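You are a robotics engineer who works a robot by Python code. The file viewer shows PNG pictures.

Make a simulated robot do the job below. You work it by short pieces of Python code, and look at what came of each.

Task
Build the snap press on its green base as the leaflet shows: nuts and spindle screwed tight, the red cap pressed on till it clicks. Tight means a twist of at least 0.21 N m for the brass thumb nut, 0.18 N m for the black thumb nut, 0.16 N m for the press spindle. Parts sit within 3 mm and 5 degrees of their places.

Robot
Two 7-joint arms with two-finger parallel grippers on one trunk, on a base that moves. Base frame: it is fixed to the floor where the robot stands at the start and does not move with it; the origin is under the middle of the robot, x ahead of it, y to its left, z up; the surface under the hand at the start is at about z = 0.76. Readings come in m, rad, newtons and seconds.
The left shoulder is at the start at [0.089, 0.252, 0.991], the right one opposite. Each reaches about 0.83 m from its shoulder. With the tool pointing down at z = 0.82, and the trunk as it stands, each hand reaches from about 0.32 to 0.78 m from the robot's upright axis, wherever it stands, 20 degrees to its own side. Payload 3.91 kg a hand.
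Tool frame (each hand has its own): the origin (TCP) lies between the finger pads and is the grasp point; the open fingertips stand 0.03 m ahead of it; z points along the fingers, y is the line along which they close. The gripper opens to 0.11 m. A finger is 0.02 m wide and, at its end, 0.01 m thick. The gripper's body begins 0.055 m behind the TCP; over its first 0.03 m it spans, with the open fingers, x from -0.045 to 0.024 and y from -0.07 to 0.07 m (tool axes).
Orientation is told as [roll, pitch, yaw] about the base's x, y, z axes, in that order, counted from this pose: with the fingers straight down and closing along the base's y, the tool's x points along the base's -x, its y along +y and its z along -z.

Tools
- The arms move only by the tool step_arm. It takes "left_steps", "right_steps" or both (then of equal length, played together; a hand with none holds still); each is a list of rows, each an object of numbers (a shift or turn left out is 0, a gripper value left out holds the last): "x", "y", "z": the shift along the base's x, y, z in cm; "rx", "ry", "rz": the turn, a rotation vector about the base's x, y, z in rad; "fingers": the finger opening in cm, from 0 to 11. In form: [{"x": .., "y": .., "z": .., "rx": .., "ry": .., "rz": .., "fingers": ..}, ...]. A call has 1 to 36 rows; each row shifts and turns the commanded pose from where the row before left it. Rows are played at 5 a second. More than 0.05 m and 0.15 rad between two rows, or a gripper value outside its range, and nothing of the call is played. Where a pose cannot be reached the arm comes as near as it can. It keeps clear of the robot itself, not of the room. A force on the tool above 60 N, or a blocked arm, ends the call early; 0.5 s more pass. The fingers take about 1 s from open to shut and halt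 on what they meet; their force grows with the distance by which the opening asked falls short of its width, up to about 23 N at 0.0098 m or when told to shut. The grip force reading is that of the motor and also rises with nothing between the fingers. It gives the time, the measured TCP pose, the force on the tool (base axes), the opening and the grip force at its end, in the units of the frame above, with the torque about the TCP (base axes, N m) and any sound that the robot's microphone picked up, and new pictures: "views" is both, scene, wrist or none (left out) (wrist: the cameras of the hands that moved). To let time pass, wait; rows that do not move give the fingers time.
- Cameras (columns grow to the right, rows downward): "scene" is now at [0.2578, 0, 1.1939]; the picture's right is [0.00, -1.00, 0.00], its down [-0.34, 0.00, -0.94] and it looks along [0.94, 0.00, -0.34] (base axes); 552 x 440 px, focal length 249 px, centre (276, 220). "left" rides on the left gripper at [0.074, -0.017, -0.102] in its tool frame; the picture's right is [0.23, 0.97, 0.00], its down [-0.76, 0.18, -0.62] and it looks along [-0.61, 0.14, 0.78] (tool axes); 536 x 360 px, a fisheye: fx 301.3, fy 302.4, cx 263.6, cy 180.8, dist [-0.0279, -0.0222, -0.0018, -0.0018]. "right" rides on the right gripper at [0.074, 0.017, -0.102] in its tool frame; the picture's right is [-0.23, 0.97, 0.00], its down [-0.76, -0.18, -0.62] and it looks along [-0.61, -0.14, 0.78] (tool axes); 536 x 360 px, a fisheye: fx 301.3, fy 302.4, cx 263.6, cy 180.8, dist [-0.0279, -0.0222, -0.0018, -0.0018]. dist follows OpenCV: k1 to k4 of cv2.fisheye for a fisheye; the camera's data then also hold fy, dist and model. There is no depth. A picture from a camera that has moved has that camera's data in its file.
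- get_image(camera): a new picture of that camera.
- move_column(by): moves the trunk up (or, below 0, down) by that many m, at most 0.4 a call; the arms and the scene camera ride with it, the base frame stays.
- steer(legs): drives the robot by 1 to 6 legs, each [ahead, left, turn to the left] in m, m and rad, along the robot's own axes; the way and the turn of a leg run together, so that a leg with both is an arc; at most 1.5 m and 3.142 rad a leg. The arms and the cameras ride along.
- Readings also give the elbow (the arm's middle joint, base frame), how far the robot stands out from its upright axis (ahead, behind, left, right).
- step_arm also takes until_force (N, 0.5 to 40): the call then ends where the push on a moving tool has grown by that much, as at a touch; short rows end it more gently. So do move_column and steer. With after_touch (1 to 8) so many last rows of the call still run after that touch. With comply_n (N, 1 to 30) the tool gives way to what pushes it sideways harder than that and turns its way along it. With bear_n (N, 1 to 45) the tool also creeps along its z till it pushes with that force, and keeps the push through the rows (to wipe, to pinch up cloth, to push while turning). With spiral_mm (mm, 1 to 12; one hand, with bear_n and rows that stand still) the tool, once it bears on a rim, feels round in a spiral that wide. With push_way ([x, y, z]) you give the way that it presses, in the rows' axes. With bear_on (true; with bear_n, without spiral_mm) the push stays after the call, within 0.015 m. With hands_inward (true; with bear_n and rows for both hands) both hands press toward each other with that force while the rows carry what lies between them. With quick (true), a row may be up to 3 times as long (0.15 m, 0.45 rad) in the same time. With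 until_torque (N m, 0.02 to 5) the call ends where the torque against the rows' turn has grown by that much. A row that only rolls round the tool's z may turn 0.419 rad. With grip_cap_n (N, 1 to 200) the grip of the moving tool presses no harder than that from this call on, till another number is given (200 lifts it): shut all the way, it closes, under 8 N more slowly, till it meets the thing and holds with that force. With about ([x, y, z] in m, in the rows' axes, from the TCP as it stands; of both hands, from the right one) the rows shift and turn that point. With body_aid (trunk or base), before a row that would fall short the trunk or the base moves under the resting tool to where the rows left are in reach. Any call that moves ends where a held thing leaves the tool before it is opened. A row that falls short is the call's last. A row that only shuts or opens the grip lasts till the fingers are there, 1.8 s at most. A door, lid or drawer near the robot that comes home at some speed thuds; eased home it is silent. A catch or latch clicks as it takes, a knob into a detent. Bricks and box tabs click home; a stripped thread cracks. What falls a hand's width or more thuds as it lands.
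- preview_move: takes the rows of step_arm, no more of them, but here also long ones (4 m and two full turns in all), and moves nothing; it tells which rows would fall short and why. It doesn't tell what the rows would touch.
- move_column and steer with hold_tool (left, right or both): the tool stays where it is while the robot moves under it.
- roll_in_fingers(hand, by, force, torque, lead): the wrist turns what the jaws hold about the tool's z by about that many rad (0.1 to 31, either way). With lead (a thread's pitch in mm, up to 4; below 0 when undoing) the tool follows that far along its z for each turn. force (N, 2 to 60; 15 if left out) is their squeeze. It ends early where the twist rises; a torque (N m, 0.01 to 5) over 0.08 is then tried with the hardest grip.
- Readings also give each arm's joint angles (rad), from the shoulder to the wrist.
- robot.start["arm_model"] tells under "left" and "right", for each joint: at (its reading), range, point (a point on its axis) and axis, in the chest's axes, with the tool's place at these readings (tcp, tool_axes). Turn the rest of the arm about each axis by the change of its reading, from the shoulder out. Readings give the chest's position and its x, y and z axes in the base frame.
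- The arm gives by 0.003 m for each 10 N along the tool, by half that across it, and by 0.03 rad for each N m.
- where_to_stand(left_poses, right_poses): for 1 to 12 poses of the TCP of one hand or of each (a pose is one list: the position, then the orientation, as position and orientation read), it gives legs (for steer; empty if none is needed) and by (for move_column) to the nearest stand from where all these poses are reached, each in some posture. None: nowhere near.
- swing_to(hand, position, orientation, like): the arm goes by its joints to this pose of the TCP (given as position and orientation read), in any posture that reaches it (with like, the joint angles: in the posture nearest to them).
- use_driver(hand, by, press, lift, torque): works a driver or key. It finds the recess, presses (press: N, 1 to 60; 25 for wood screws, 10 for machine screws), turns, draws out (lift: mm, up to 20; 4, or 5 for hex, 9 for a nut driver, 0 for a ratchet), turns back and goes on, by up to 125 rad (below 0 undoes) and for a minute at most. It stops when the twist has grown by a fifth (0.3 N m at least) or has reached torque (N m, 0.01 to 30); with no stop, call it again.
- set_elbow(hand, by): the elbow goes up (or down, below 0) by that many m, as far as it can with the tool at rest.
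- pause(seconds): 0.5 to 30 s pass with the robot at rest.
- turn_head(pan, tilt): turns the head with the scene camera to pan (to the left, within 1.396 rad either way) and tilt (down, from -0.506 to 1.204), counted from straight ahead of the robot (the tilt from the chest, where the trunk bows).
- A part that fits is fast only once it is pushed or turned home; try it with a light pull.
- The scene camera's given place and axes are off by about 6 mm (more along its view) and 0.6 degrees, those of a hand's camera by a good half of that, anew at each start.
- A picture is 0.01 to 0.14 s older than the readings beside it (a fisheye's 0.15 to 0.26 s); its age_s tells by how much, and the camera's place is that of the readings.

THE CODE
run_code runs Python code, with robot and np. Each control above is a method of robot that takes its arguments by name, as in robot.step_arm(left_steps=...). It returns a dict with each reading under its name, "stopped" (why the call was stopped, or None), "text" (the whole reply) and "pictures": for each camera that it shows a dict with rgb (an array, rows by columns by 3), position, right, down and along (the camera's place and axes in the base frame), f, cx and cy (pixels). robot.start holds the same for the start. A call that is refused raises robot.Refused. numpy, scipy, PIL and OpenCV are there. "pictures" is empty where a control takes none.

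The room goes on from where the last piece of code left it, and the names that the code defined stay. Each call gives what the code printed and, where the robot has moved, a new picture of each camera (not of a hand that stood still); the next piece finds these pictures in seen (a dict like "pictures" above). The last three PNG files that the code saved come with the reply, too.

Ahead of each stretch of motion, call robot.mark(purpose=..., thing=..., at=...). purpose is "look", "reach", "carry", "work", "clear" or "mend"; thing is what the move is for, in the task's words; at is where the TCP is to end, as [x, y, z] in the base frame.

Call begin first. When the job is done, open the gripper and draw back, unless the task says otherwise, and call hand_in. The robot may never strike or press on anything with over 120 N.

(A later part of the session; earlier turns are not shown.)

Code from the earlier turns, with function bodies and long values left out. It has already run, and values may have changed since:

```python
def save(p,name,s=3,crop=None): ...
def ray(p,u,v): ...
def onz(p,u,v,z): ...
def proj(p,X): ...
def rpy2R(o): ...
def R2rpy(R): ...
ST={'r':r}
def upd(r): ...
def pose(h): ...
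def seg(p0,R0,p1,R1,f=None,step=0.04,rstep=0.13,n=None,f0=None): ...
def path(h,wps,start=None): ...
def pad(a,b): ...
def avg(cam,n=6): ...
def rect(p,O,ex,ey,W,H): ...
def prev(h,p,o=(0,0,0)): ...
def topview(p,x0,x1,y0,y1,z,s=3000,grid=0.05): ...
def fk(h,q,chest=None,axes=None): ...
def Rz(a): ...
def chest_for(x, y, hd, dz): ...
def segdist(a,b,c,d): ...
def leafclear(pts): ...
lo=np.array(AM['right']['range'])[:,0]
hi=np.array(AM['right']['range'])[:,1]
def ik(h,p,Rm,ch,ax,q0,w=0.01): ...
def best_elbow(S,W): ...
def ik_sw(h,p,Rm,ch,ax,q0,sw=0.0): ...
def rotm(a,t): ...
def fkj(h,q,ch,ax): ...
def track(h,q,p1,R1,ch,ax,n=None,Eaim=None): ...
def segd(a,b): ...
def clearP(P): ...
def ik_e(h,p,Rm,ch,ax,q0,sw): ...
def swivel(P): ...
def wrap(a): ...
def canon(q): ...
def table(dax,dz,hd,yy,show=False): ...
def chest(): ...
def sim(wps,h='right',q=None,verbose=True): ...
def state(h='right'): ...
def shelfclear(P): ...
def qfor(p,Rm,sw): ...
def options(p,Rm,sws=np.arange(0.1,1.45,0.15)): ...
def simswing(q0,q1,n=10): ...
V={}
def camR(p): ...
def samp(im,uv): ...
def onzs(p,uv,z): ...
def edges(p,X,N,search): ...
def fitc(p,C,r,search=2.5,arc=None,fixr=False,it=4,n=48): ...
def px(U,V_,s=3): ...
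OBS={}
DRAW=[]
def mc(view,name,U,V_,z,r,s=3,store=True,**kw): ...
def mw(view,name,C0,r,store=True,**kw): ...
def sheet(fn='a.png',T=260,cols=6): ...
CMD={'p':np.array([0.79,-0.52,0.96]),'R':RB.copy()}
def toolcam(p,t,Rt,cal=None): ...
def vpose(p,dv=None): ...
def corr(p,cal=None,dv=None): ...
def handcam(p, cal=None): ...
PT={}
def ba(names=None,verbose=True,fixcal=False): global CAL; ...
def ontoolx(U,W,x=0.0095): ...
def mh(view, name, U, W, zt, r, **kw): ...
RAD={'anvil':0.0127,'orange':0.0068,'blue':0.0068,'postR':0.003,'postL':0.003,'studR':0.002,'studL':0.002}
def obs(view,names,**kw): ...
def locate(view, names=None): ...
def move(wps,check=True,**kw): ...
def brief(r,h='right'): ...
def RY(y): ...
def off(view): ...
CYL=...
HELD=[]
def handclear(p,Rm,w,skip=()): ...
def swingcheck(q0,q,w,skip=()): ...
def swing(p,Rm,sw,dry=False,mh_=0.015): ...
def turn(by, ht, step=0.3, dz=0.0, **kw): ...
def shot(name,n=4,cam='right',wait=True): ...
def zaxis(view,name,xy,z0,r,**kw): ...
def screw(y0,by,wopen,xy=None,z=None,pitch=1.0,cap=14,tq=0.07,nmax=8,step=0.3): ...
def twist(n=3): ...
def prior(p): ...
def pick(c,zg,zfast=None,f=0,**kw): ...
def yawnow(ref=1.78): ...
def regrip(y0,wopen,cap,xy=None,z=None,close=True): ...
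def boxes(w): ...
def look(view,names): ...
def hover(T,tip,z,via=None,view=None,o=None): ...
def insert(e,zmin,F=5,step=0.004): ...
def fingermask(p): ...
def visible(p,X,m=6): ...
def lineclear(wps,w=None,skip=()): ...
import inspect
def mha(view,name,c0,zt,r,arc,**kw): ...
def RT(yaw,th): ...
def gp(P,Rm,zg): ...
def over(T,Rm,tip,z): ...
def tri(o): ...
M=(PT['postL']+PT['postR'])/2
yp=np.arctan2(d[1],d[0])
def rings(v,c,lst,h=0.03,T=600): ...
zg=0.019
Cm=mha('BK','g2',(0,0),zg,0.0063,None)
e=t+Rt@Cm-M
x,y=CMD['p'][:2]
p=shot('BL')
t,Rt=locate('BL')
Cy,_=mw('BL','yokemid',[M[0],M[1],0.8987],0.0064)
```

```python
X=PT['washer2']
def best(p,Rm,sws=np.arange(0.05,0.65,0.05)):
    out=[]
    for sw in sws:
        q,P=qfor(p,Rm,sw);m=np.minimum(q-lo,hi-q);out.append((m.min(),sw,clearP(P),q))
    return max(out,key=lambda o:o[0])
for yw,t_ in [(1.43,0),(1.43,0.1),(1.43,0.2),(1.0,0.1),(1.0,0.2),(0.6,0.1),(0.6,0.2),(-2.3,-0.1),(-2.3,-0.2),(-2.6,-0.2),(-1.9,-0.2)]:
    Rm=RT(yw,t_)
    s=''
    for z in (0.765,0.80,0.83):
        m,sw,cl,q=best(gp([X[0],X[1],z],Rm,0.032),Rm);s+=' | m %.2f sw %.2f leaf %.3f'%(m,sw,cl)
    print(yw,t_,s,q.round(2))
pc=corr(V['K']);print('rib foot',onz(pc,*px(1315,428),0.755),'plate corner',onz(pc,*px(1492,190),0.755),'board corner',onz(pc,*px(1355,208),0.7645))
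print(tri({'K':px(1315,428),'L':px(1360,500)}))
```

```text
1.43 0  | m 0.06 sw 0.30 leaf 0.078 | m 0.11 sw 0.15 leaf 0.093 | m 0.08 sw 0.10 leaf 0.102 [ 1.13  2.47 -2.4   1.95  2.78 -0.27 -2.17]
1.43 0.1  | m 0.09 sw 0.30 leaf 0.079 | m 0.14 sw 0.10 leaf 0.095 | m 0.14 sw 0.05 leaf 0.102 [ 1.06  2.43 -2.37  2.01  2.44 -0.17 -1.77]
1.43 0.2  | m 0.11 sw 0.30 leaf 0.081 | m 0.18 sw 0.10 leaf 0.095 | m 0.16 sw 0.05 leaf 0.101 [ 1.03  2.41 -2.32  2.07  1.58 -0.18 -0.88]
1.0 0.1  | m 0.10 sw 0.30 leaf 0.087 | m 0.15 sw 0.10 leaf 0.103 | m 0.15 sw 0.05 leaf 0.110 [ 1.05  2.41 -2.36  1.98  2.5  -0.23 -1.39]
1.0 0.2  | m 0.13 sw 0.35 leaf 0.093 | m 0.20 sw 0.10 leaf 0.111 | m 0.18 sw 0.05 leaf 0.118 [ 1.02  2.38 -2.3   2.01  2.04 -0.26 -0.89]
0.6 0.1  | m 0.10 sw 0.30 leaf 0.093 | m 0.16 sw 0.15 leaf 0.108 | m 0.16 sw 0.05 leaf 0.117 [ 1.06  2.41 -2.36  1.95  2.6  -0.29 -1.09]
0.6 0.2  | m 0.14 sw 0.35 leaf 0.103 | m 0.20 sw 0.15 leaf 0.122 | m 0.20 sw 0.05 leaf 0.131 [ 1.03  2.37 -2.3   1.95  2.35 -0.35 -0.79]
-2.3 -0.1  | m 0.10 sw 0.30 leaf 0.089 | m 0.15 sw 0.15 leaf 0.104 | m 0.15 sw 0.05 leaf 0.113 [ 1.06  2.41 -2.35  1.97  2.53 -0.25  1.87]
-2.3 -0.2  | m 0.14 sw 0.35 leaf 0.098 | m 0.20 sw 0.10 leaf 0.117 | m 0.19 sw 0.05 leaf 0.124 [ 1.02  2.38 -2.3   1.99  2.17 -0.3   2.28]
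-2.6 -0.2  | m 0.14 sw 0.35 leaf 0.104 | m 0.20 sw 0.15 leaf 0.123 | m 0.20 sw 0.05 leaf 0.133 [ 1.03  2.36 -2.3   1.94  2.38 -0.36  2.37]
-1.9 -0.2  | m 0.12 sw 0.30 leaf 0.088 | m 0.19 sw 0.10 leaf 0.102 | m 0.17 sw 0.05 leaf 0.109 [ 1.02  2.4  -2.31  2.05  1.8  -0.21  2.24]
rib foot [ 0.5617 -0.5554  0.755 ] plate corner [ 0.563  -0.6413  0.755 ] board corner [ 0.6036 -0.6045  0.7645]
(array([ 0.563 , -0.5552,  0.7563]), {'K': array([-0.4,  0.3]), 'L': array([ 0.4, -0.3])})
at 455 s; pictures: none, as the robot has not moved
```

```python
CYL['yoke']=(M[0],M[1],0.02,0.899);CYL['yokeR']=(0.6461,-0.0258,0.03,0.899);CYL['yokeL']=(0.6655,0.1127,0.03,0.899)
CYL['brass2']=(0.7488,-0.5504,0.016,0.78);CYL['wheel']=(0.7455,-0.4546,0.028,0.782)
c=PT['washer1'];Rw=RY(1.1)
robot.mark(purpose='reach',thing='washer',at=[float(c[0]),float(c[1]),0.797])
swing([c[0],c[1],0.85],Rw,0.28,dry=True)
q,_=qfor([c[0],c[1],0.85],Rw,0.28);simswing(ST['r']['right_joint angles'],q,10)
r=swing([c[0],c[1],0.85],Rw,0.28)
DRAW.clear()
t,Rt=look('BM',['washer1','washer2','brass2','wheel'])
save(V['BM'],'a.png',3);sheet('b.png')
```

```text
swing leaf 0.154 sink 0.000 (0.0366, 'postR/finger') [ 1.27  2.41 -2.31  1.74  2.49 -0.45 -1.51]
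   [0.655 0.043 0.976] tilt 0.01 leaf 0.187 shelf 0.150 [ 0.74 -0.22  1.31]
   [0.702 0.006 0.967] tilt 0.06 leaf 0.191 shelf 0.149 [ 0.73 -0.24  1.33]
   [ 0.75  -0.04   0.964] tilt 0.09 leaf 0.194 shelf 0.152 [ 0.72 -0.26  1.34]
   [ 0.793 -0.096  0.966] tilt 0.10 leaf 0.196 shelf 0.156 [ 0.7  -0.29  1.36]
   [ 0.829 -0.161  0.969] tilt 0.10 leaf 0.198 shelf 0.151 [ 0.69 -0.32  1.37]
   [ 0.852 -0.235  0.97 ] tilt 0.09 leaf 0.199 shelf 0.145 [ 0.67 -0.36  1.37]
   [ 0.86  -0.315  0.965] tilt 0.07 leaf 0.199 shelf 0.147 [ 0.65 -0.39  1.37]
   [ 0.849 -0.397  0.951] tilt 0.07 leaf 0.199 shelf 0.160 [ 0.63 -0.43  1.37]
   [ 0.818 -0.475  0.927] tilt 0.06 leaf 0.199 shelf 0.186 [ 0.61 -0.46  1.35]
   [ 0.767 -0.543  0.893] tilt 0.04 leaf 0.199 shelf 0.223 [ 0.58 -0.49  1.33]
   [ 0.697 -0.596  0.85 ] tilt 0.01 leaf 0.154 shelf 0.264 [ 0.56 -0.52  1.31]
swing leaf 0.154 sink 0.000 (0.0366, 'postR/finger') [ 1.27  2.41 -2.31  1.74  2.49 -0.45 -1.51]
t 460.6 p [ 0.6976 -0.5967  0.8492] o [-0.003 -0.001  1.104] F [0.2, -0.2, 0.3] T [0.0, 0.04, -0.02] w 0.0377 g 0.1 q [1.312, 2.445, -2.293, 1.738, 2.374, -0.482, -1.428]
   leaf 0.150 shelf 0.273 sw 0.34
BM cam-tcp - cmd [-0.7 -0.3 -0.6] read - cmd [ 0.5 -0.4 -0.8] rot [-3.4 -3.3  5.3] [-0.5 -3.1  4. ]
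BM  washer1  [ 0.699  -0.5958  0.7674] r 0.0117 e 0.10
BM  washer2  [ 0.6262 -0.5853  0.7688] r 0.0117 e 0.06
BM  brass2   [ 0.7493 -0.5505  0.7795] r 0.0041 e 0.06
BM true [ 0.6969 -0.5962  0.8493] true-cmd [-0.55  0.08 -0.75] rot [-1.7 -3.2  4.4] res [-0.   0.3 -0.3  0.4  0.5 -1.4]
at 461 s; pictures: scene, right, a.png, b.png
```

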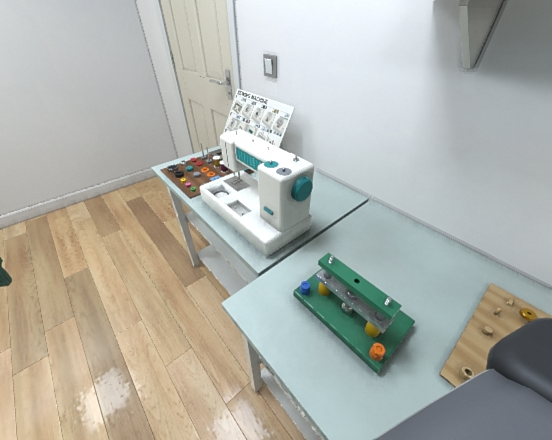

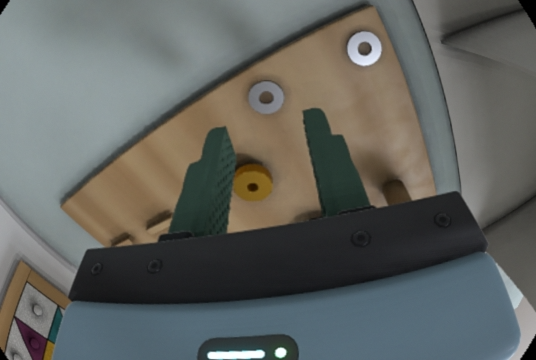

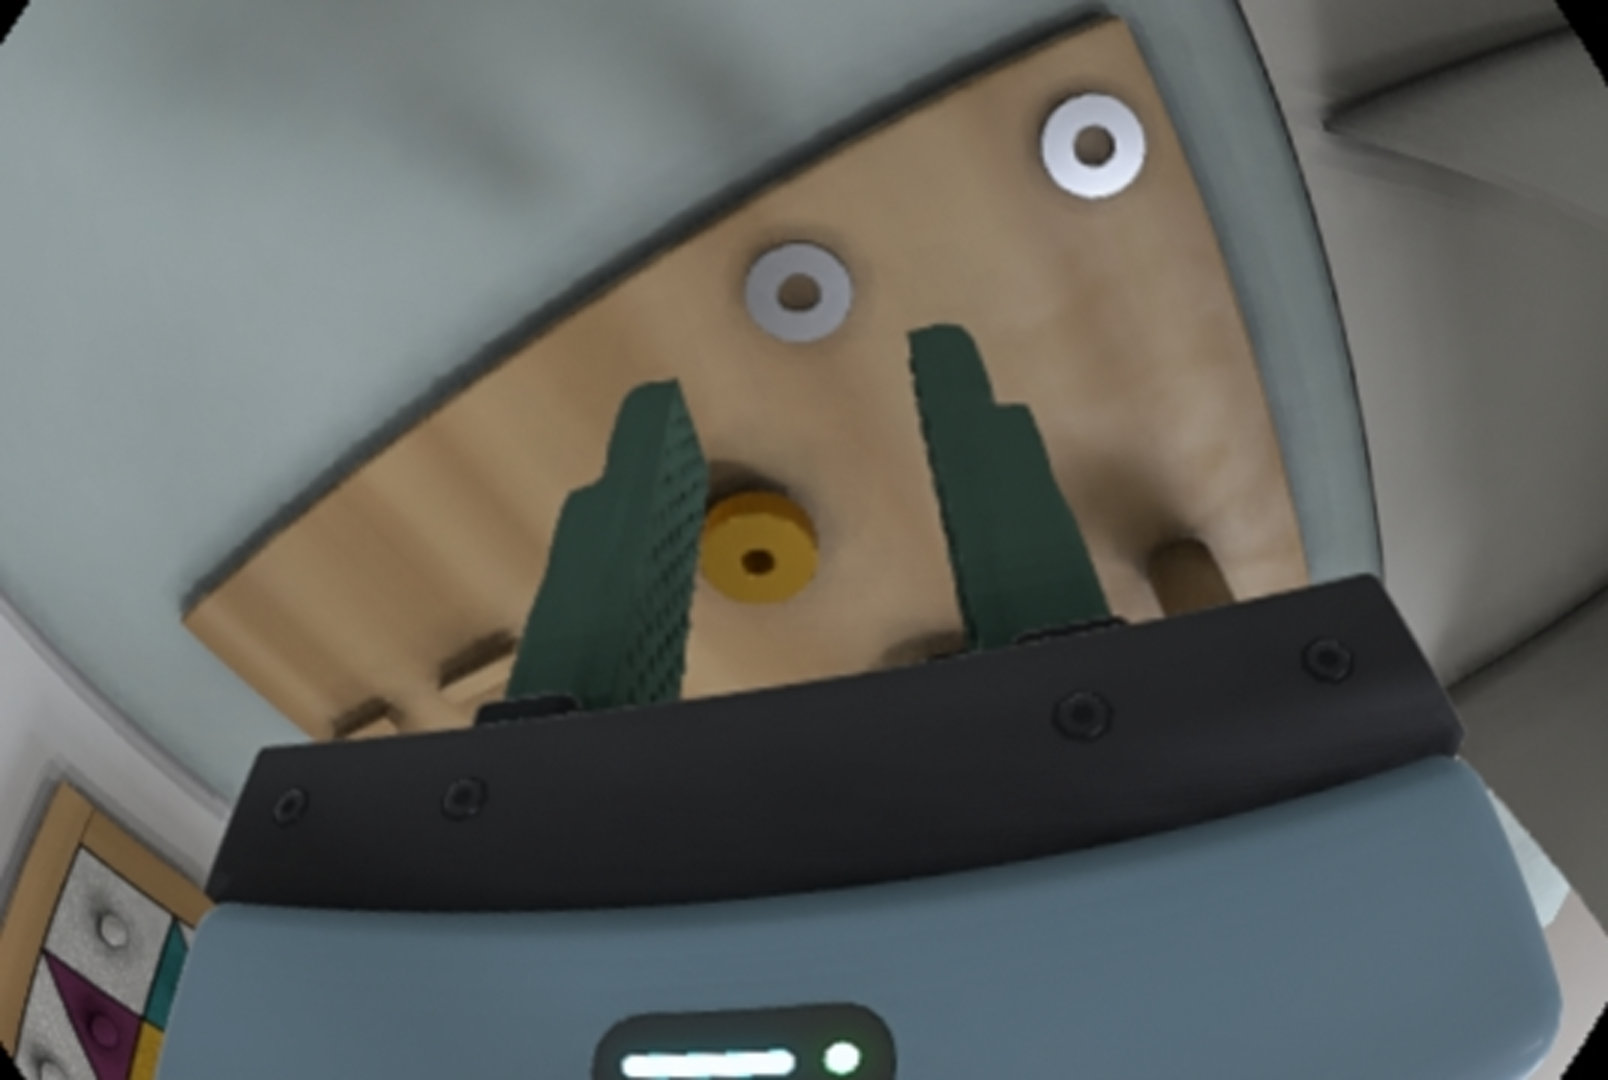

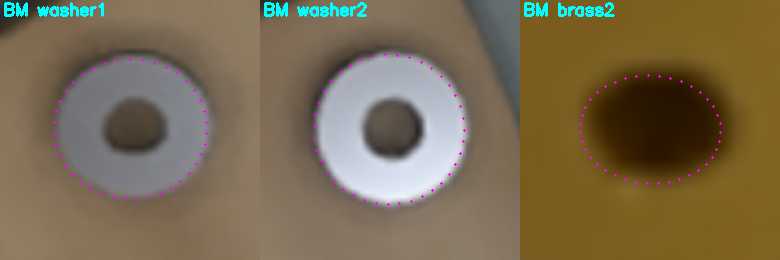

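```python
ba(verbose=False)
print({k:PT[k] for k in ('washer1','washer2','brass2','postL','postR','yokemid')})
c=PT['washer1']-off('BM');print(off('BM'),c)
r=move([dict(p=[c[0],c[1],0.803],step=0.02,f=3.4)])
r=move([dict(p=[c[0],c[1],0.793],step=0.002)],until_force=2.5)
assert r['stopped']
p=shot('BN',wait=False);save(p,'a.png',8,crop=(190,80,350,200))
```

```text
cal [-4.74  2.63 -3.32  2.29 -1.5  -2.51] sd [0.85 0.73 0.65 0.21 0.18 0.33] a 0.0097 cost 171.4 n 354
{'washer1': array([ 0.6979, -0.5962,  0.768 ]), 'washer2': array([ 0.6253, -0.5851,  0.7681]), 'brass2': array([ 0.7487, -0.5504,  0.7792]), 'postL': array([0.6651, 0.1131, 0.9179]), 'postR': array([ 0.6462, -0.0257,  0.9179]), 'yokemid': array([0.6562, 0.0438, 0.8987])}
[-0.0008 -0.0003 -0.0006] [ 0.6987 -0.5958  0.7686]
t 462.2 p [ 0.6998 -0.5949  0.8017] o [-0.001 -0.001  1.102] F [-0.4, -0.5, -0.9] T [-0.04, 0.0, -0.02] w 0.0339 g 0.1 q [1.421, 2.346, -2.416, 1.667, 2.372, -0.407, -1.415]
   leaf 0.137 shelf 0.275 sw 0.30
t 463.7 p [ 0.6993 -0.5934  0.7985] o [-0.003 -0.001  1.104] F [-0.7, 0.2, 0.1] T [0.02, -0.01, 0.0] w 0.0339 g 0.0 q [1.436, 2.339, -2.431, 1.658, 2.367, -0.401, -1.414] stopped in row 5 (right hand): the force on the tool changed by as much as was asked; the commanded pose now lies on the row's line, as far along as the tool got
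   leaf 0.135 shelf 0.276 sw 0.30
BN cam-tcp - cmd [ 1.   0.1 -0.9] read - cmd [0.6 2.4 0. ] rot [-2.7 -2.4  5.1] [-0.5 -3.1  4. ]
at 464 s; pictures: scene, right, a.png
```

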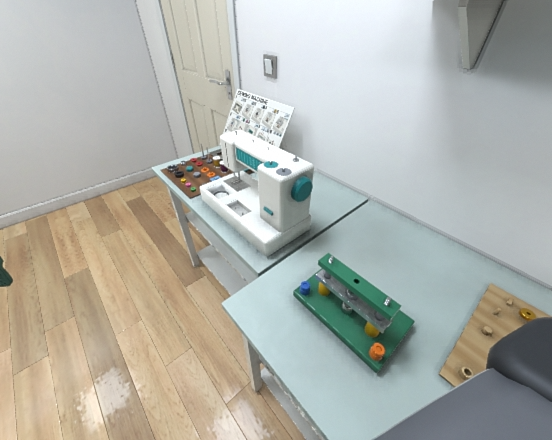

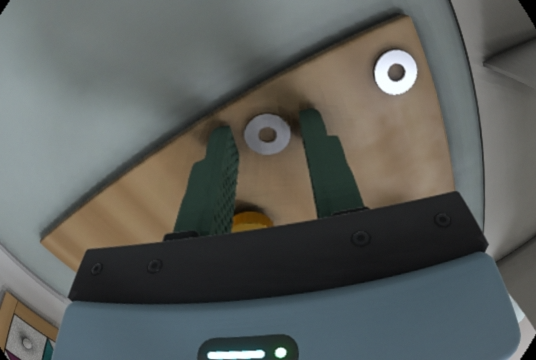

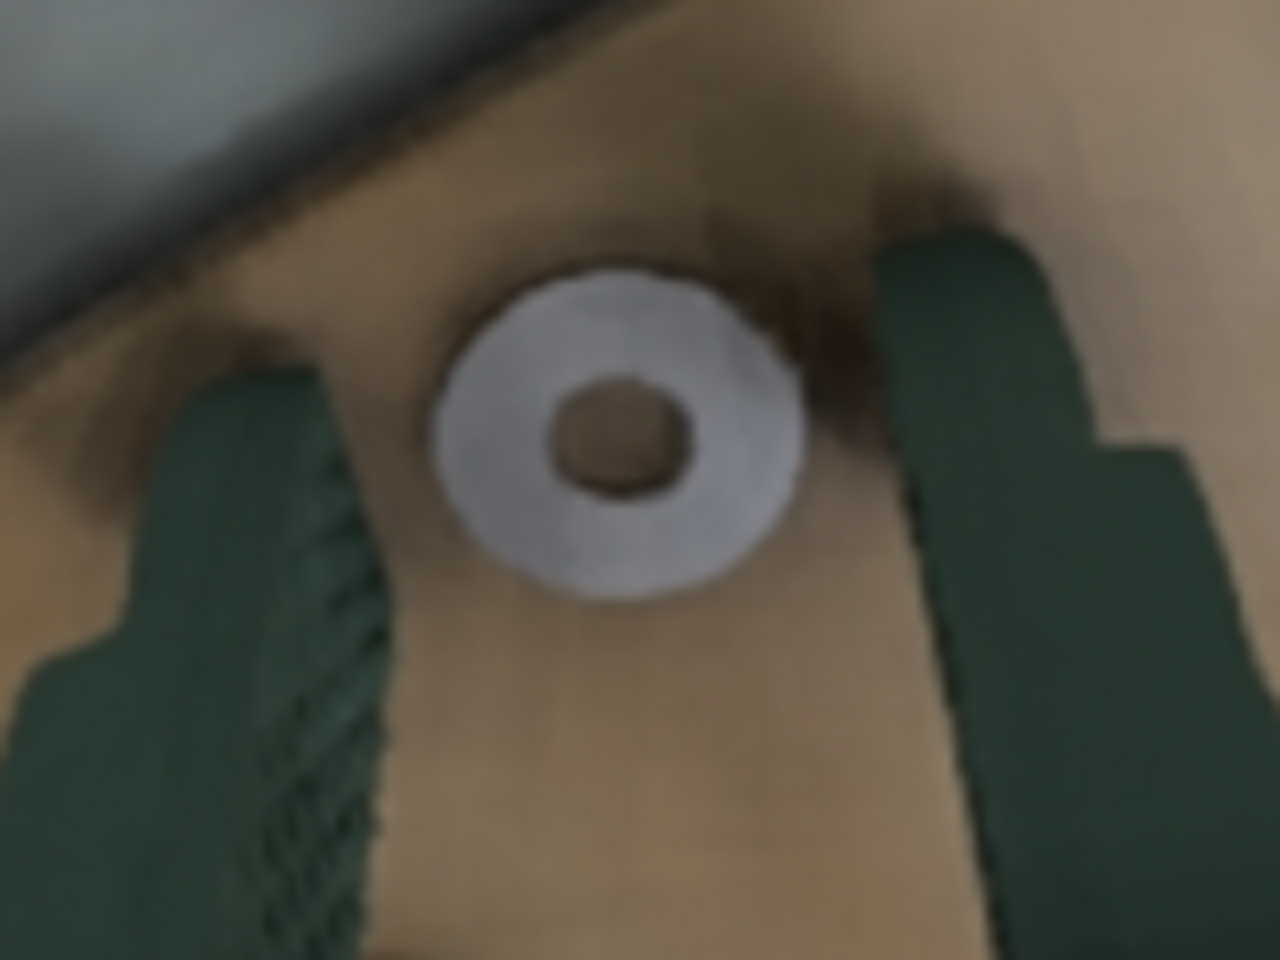

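```python
r=upd(robot.step_arm(right_steps=[{},{},{'fingers':0},{}],bear_n=2,grip_cap_n=12));brief(r)
CMD['p'][2]=0.7975
x,y,z=CMD['p']
robot.mark(purpose='carry',thing='washer',at=[float(PT['postL'][0]),float(PT['postL'][1]),0.93])
if 0.02<r['right_width']<0.026:
    r=move([dict(p=[x,y,z+0.006],step=0.003),dict(p=[x+0.01,y+0.005,z+0.05],step=0.02)])
p=shot('BO');save(p,'a.png',8,crop=(190,80,350,200))
```

```text
t 465.2 p [ 0.6994 -0.5936  0.7984] o [ 0.    -0.001  1.098] F [1.2, -0.1, 3.3] T [0.03, 0.0, 0.02] w 0.0232 g 11.6 q [1.44, 2.339, -2.431, 1.655, 2.367, -0.407, -1.408]
t 466.9 p [ 0.709  -0.5897  0.848 ] o [0.    0.    1.096] F [-1.7, 0.0, 0.2] T [-0.01, 0.0, 0.01] w 0.0232 g 11.6 q [1.311, 2.417, -2.274, 1.723, 2.363, -0.49, -1.384]
   leaf 0.158 shelf 0.266 sw 0.35
BO cam-tcp - cmd [-1.2  0.2 -0.9] read - cmd [0.3 1.  0.1] rot [-1.8 -0.3 -0.6] [ 0.  0. -4.]
at 467 s; pictures: scene, right, a.png
```

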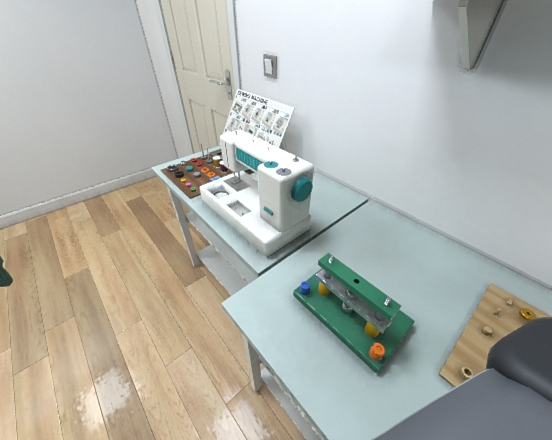

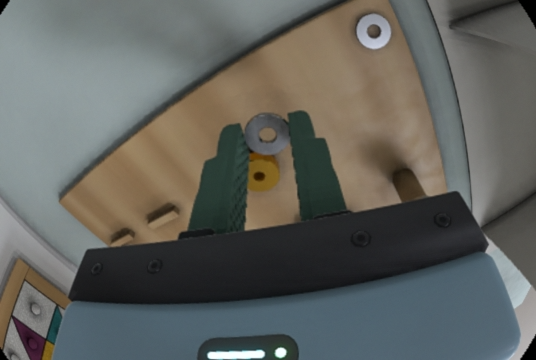

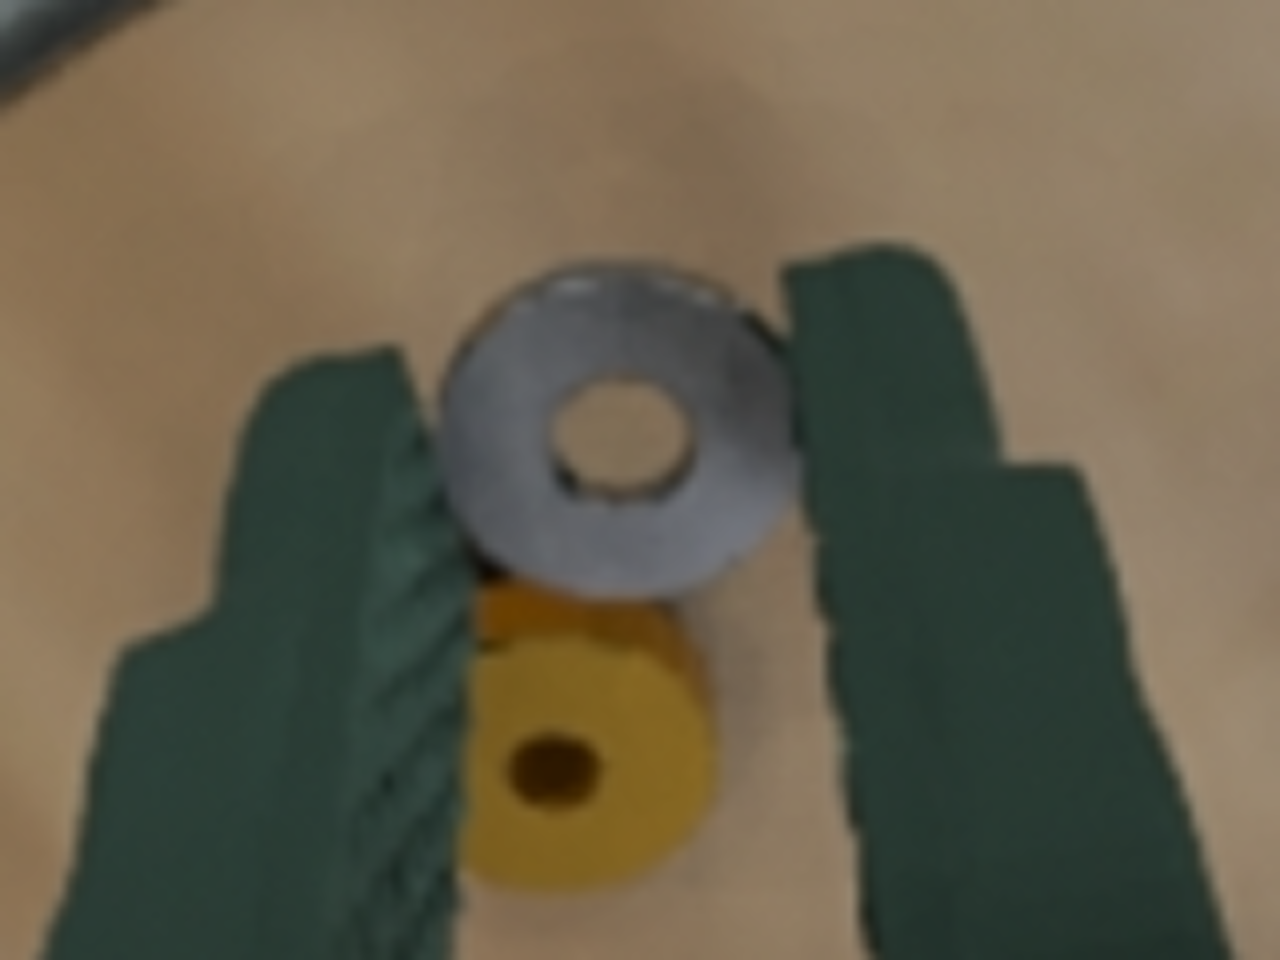

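```python
T=PT['postL']
swing([T[0],T[1],0.985],RY(1.43),1.02,dry=True)
q,_=qfor([T[0],T[1],0.985],RY(1.43),1.02);simswing(ST['r']['right_joint angles'],q,10)
r=swing([T[0],T[1],0.985],RY(1.43),1.02)
p=shot('BP');DRAW.clear()
for n in ('studL','postL'): mw('BP',n,PT[n],RAD[n],search=1.3)
t,Rt=locate('BP')
Cw=mha('BP','wash',(0,0),0.029,0.0118,None)
Ch=mha('BP','washh',(0,0),0.030,0.0045,None)
print(t+Rt@Cw-T,t+Rt@Ch-T)
sheet('b.png');save(p,'a.png',8,crop=(190,70,350,190))
```

```text
swing leaf 0.158 sink 0.000 (0.035, 'postL/finger') [-0.5   2.32  0.7   1.88  1.91 -1.13  0.47]
   [ 0.709 -0.591  0.847] tilt nan leaf 0.158 shelf 0.266 [ 0.56 -0.52  1.3 ]
   [ 0.787 -0.551  0.908] tilt 0.09 leaf 0.200 shelf 0.216 [ 0.58 -0.49  1.33]
   [ 0.849 -0.489  0.96 ] tilt 0.15 leaf 0.200 shelf 0.169 [ 0.6  -0.46  1.36]
   [ 0.892 -0.408  0.998] tilt 0.20 leaf 0.201 shelf 0.134 [ 0.62 -0.42  1.38]
   [ 0.912 -0.317  1.019] tilt 0.22 leaf 0.201 shelf 0.117 [ 0.64 -0.38  1.39]
   [ 0.91  -0.222  1.025] tilt 0.23 leaf 0.200 shelf 0.117 [ 0.66 -0.33  1.39]
   [ 0.886 -0.131  1.019] tilt 0.23 leaf 0.200 shelf 0.132 [ 0.68 -0.29  1.39]
   [ 0.844 -0.05   1.006] tilt 0.20 leaf 0.199 shelf 0.153 [ 0.7  -0.25  1.37]
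   [0.789 0.018 0.993] tilt 0.15 leaf 0.197 shelf 0.162 [ 0.71 -0.22  1.35]
   [0.727 0.072 0.985] tilt 0.09 leaf 0.193 shelf 0.161 [ 0.72 -0.19  1.33]
   [0.665 0.113 0.985] tilt nan leaf 0.187 shelf 0.166 [ 0.73 -0.16  1.3 ]
swing leaf 0.158 sink 0.000 (0.035, 'postL/finger') [-0.5   2.32  0.7   1.88  1.91 -1.13  0.47]
t 473.6 p [0.6643 0.113  0.9858] o [0.    0.    1.432] F [-0.2, 0.0, -0.1] T [0.0, -0.01, 0.04] w 0.0232 g 12.0 q [-0.489, 2.327, 0.686, 1.887, 1.916, -1.117, 0.466]
   leaf 0.187 shelf 0.166 sw 1.01
BP cam-tcp - cmd [ 1.3 -0.3 -1.2] read - cmd [-0.8  0.   0.9] rot [-0.1  0.4  4. ] [-1.   0.1  2. ]
BP  studL    [0.7346 0.0727 0.8102] r 0.0018 e 0.05
BP  postL    [0.6655 0.1129 0.9179] r 0.0031 e 0.07
BP true [0.6649 0.1132 0.985 ] true-cmd [-0.22  0.07 -0.03] rot [-0.5  0.2  3. ] res [-0.   0.   0.1 -0. ]
BP wash tool [ 0.0002 -0.0002  0.029 ] r 0.0118 e 0.16
BP washh tool [-0.0005 -0.0002  0.03  ] r 0.0048 e 0.10
[-0.     -0.0002  0.0381] [0.     0.0006 0.0371]
at 474 s; pictures: scene, right, b.png, a.png
```

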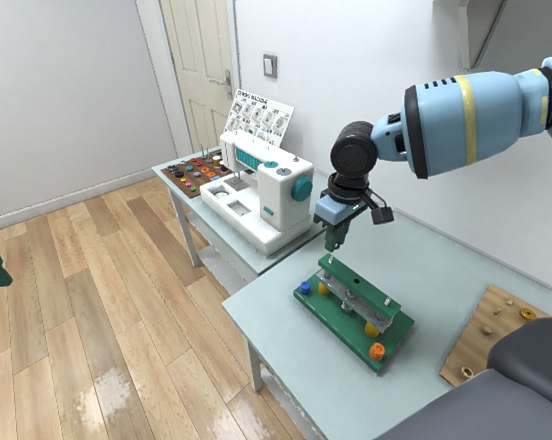

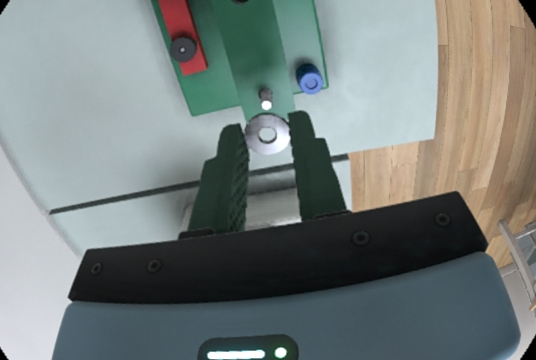

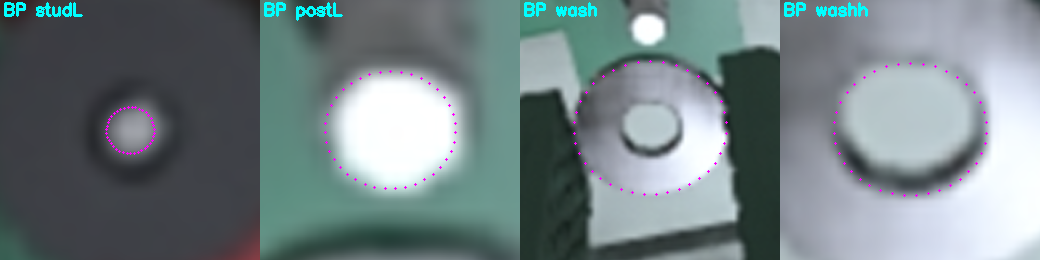

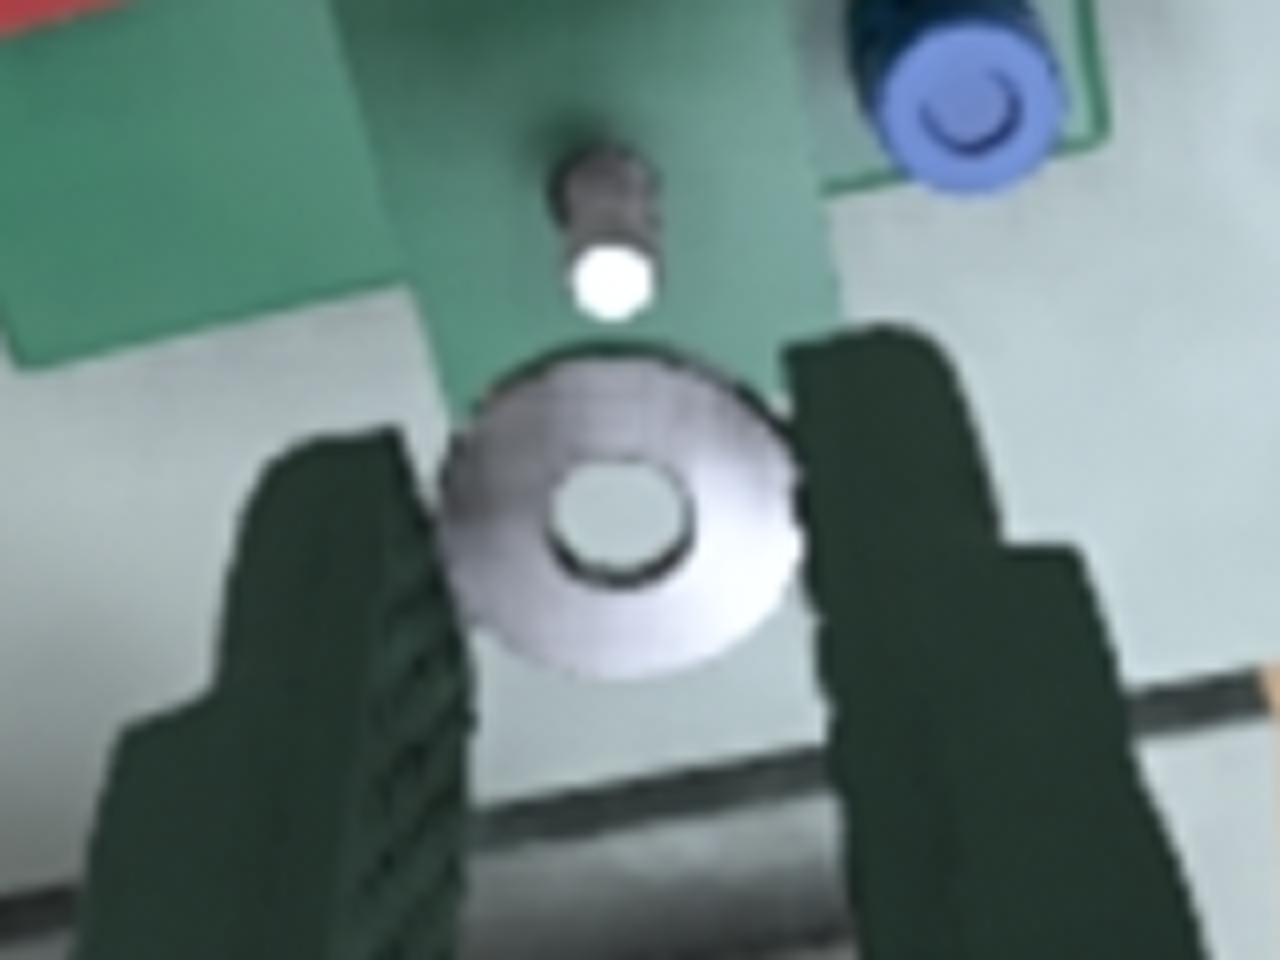

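```python
x,y=CMD['p'][:2]
r=move([dict(p=[x,y,0.955],step=0.015),dict(p=[x,y,0.942],step=0.003),dict(p=[x,y,0.925],step=0.003)],until_force=2.5)
```

```text
t 478.0 p [0.6646 0.1137 0.9327] o [0.    0.    1.432] F [-0.5, 0.2, 0.3] T [0.0, -0.01, -0.02] w 0.0232 g 11.5 q [-0.595, 2.353, 0.649, 1.878, 1.84, -1.004, 0.503] stopped in row 14 (right hand): the force on the tool changed by as much as was asked; the commanded pose now lies on the row's line, as far along as the tool got
   leaf 0.183 shelf 0.175 sw 0.96
at 478 s; pictures: scene, right
```

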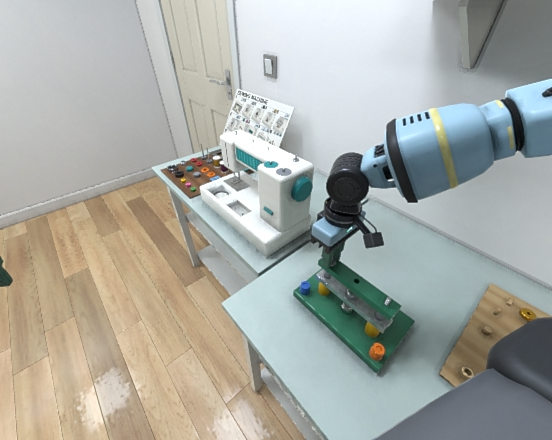

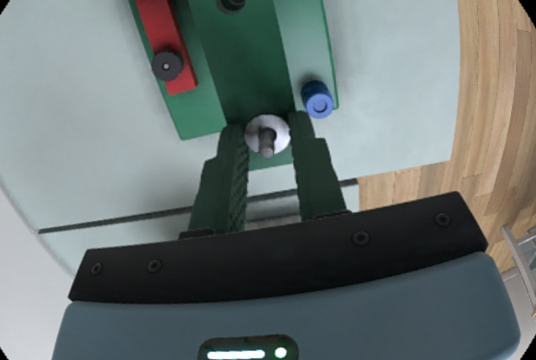

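```python
x,y=CMD['p'][:2]
robot.mark(purpose='clear',thing='washer',at=[float(x),float(y),0.975])
r=move([dict(f=3.4),dict(p=[x,y,0.975],step=0.025)],grip_cap_n=200)
p=shot('BQ');save(p,'a.png',8,crop=(190,40,350,160))
c=PT['washer2'];Rw=RT(1.05,0.1)
Gw=np.array([c[0],c[1],0.7665])-Rw@np.array([-0.003,0,0.0315])
print(Gw)
for dz_ in (0,0.02,0.045):
    options(Gw+[0,0,dz_],Rw,[0.15,0.25,0.35])
P=Gw+[0,0,0.045]
swing(P,Rw,0.22,dry=True)
q,_=qfor(P,Rw,0.22);simswing(ST['r']['right_joint angles'],q,12)
```

```text
t 479.3 p [0.6651 0.113  0.9744] o [0.    0.    1.432] F [0.5, 0.1, 0.6] T [0.01, 0.01, 0.03] w 0.0341 g 0.1 q [-0.506, 2.334, 0.672, 1.888, 1.904, -1.089, 0.473]
   leaf 0.187 shelf 0.168 sw 0.99
BQ cam-tcp - cmd [ 0.2 -0.4 -2.3] read - cmd [-0.5 -0.3 -0.6] rot [ 0.5 -2.   4.8] [0. 0. 2.]
[ 0.6254 -0.585   0.7981]
 sw 0.15 [ 1.33  2.37 -2.5   1.89  1.9  -0.23 -0.9 ] margin 0.06 j3 leaf 0.092 shelf 0.273
 sw 0.25 [ 1.4   2.43 -2.48  1.89  1.77 -0.31 -0.82] margin 0.08 j3 leaf 0.087 shelf 0.293
 sw 0.35 [ 1.46  2.49 -2.46  1.89  1.68 -0.4  -0.79] margin 0.08 j2 leaf 0.082 shelf 0.313
 sw 0.15 [ 1.27  2.4  -2.45  1.93  1.99 -0.24 -1.  ] margin 0.11 j3 leaf 0.096 shelf 0.273
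 sw 0.25 [ 1.33  2.46 -2.43  1.93  1.84 -0.32 -0.89] margin 0.11 j2 leaf 0.092 shelf 0.293
 sw 0.35 [ 1.4   2.52 -2.41  1.93  1.74 -0.41 -0.84] margin 0.05 j2 leaf 0.088 shelf 0.310
 sw 0.15 [ 1.19  2.44 -2.39  1.96  2.11 -0.27 -1.11] margin 0.12 j2 leaf 0.102 shelf 0.274
 sw 0.25 [ 1.26  2.5  -2.38  1.96  1.94 -0.34 -0.99] margin 0.07 j2 leaf 0.100 shelf 0.291
 sw 0.35 [ 1.33  2.56 -2.36  1.96  1.83 -0.42 -0.92] margin 0.01 j2 leaf 0.096 shelf 0.307
swing leaf 0.100 sink 0.000 (0.0227, 'postL/finger') [ 1.24  2.48 -2.38  1.96  1.99 -0.32 -1.02]
   [0.665 0.112 0.975] tilt 0.01 leaf 0.187 shelf 0.168 [ 0.73 -0.16  1.3 ]
   [0.716 0.076 0.969] tilt 0.09 leaf 0.192 shelf 0.163 [ 0.72 -0.18  1.32]
   [0.768 0.029 0.971] tilt 0.17 leaf 0.195 shelf 0.163 [ 0.71 -0.2   1.34]
   [ 0.816 -0.028  0.978] tilt 0.24 leaf 0.198 shelf 0.165 [ 0.7  -0.23  1.36]
   [ 0.856 -0.095  0.988] tilt 0.29 leaf 0.199 shelf 0.157 [ 0.69 -0.26  1.38]
   [ 0.882 -0.17   0.998] tilt 0.32 leaf 0.200 shelf 0.145 [ 0.68 -0.29  1.39]
   [ 0.894 -0.249  1.002] tilt 0.34 leaf 0.201 shelf 0.138 [ 0.66 -0.32  1.4 ]
   [ 0.889 -0.33   0.999] tilt 0.34 leaf 0.201 shelf 0.139 [ 0.64 -0.36  1.4 ]
   [ 0.866 -0.407  0.986] tilt 0.31 leaf 0.201 shelf 0.151 [ 0.62 -0.4   1.4 ]
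   [ 0.826 -0.475  0.962] tilt 0.27 leaf 0.201 shelf 0.176 [ 0.6  -0.43  1.39]
   [ 0.77  -0.53   0.929] tilt 0.22 leaf 0.201 shelf 0.209 [ 0.58 -0.46  1.37]
   [ 0.703 -0.567  0.887] tilt 0.15 leaf 0.165 shelf 0.249 [ 0.56 -0.49  1.35]
   [ 0.625 -0.585  0.843] tilt 0.10 leaf 0.100 shelf 0.286 [ 0.54 -0.52  1.32]
at 480 s; pictures: scene, right, a.png
```

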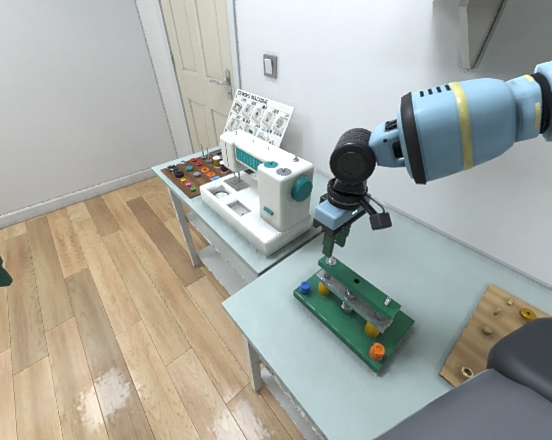

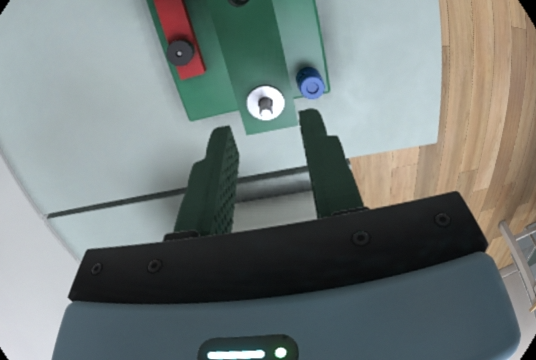

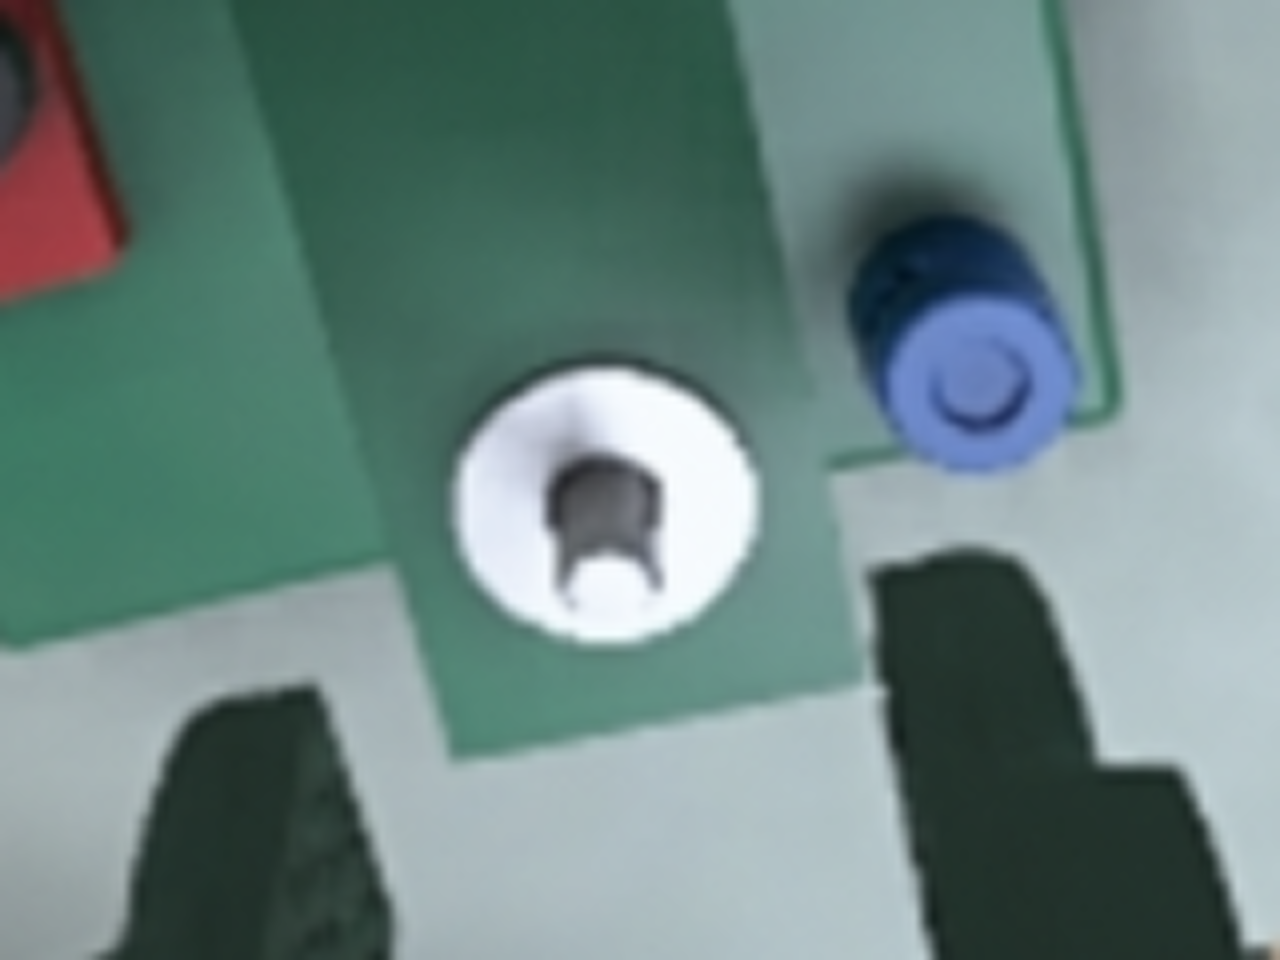

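```python
c=PT['washer2'];Rw=RT(1.05,0.08)
wt=np.array([-0.005,0,0.0315])
Gw=np.array([c[0],c[1],0.7665])-Rw@wt
P=Gw+[0.004,0,0.042]
robot.mark(purpose='reach',thing='washer',at=[float(v) for v in Gw])
r=swing(P,Rw,0.2)
DRAW.clear()
p=shot('BR');mw('BR','washer2',PT['washer2'],0.0118)
if visible(corr(p),PT['brass2']): mw('BR','brass2',PT['brass2'],0.0042)
t,Rt=locate('BR')
save(p,'a.png',3);sheet('b.png')
rows=path('right',[dict(p=Gw,step=0.01)],start=(CMD['p'],CMD['R']))
print(robot.preview_move(right_steps=rows)['text'][:600])
```

```text
swing leaf 0.101 sink 0.000 (0.0227, 'postL/finger') [ 1.24  2.47 -2.4   1.94  2.11 -0.3  -1.14]
t 486.1 p [ 0.627  -0.5871  0.8408] o [-0.005  0.082  1.051] F [-0.2, -0.2, -0.5] T [-0.02, -0.01, -0.04] w 0.0341 g 0.0 q [1.26, 2.487, -2.393, 1.939, 2.04, -0.319, -1.086]
   leaf 0.100 shelf 0.289 sw 0.23
BR cam-tcp - cmd [-0.5 -0.3 -1.2] read - cmd [-1.1 -0.   0.7] rot [-3.5 -1.3  4.5] [-4.2 -3.3  1.4]
BR  washer2  [ 0.626  -0.5852  0.7681] r 0.0117 e 0.09
BR true [ 0.6272 -0.5872  0.8401] true-cmd [-0.87  0.05 -0.19] rot [-3.8 -2.1  2.9] res [ 0.1 -0.1]
every row is in reach
at 487 s; pictures: scene, right, a.png, b.png
```

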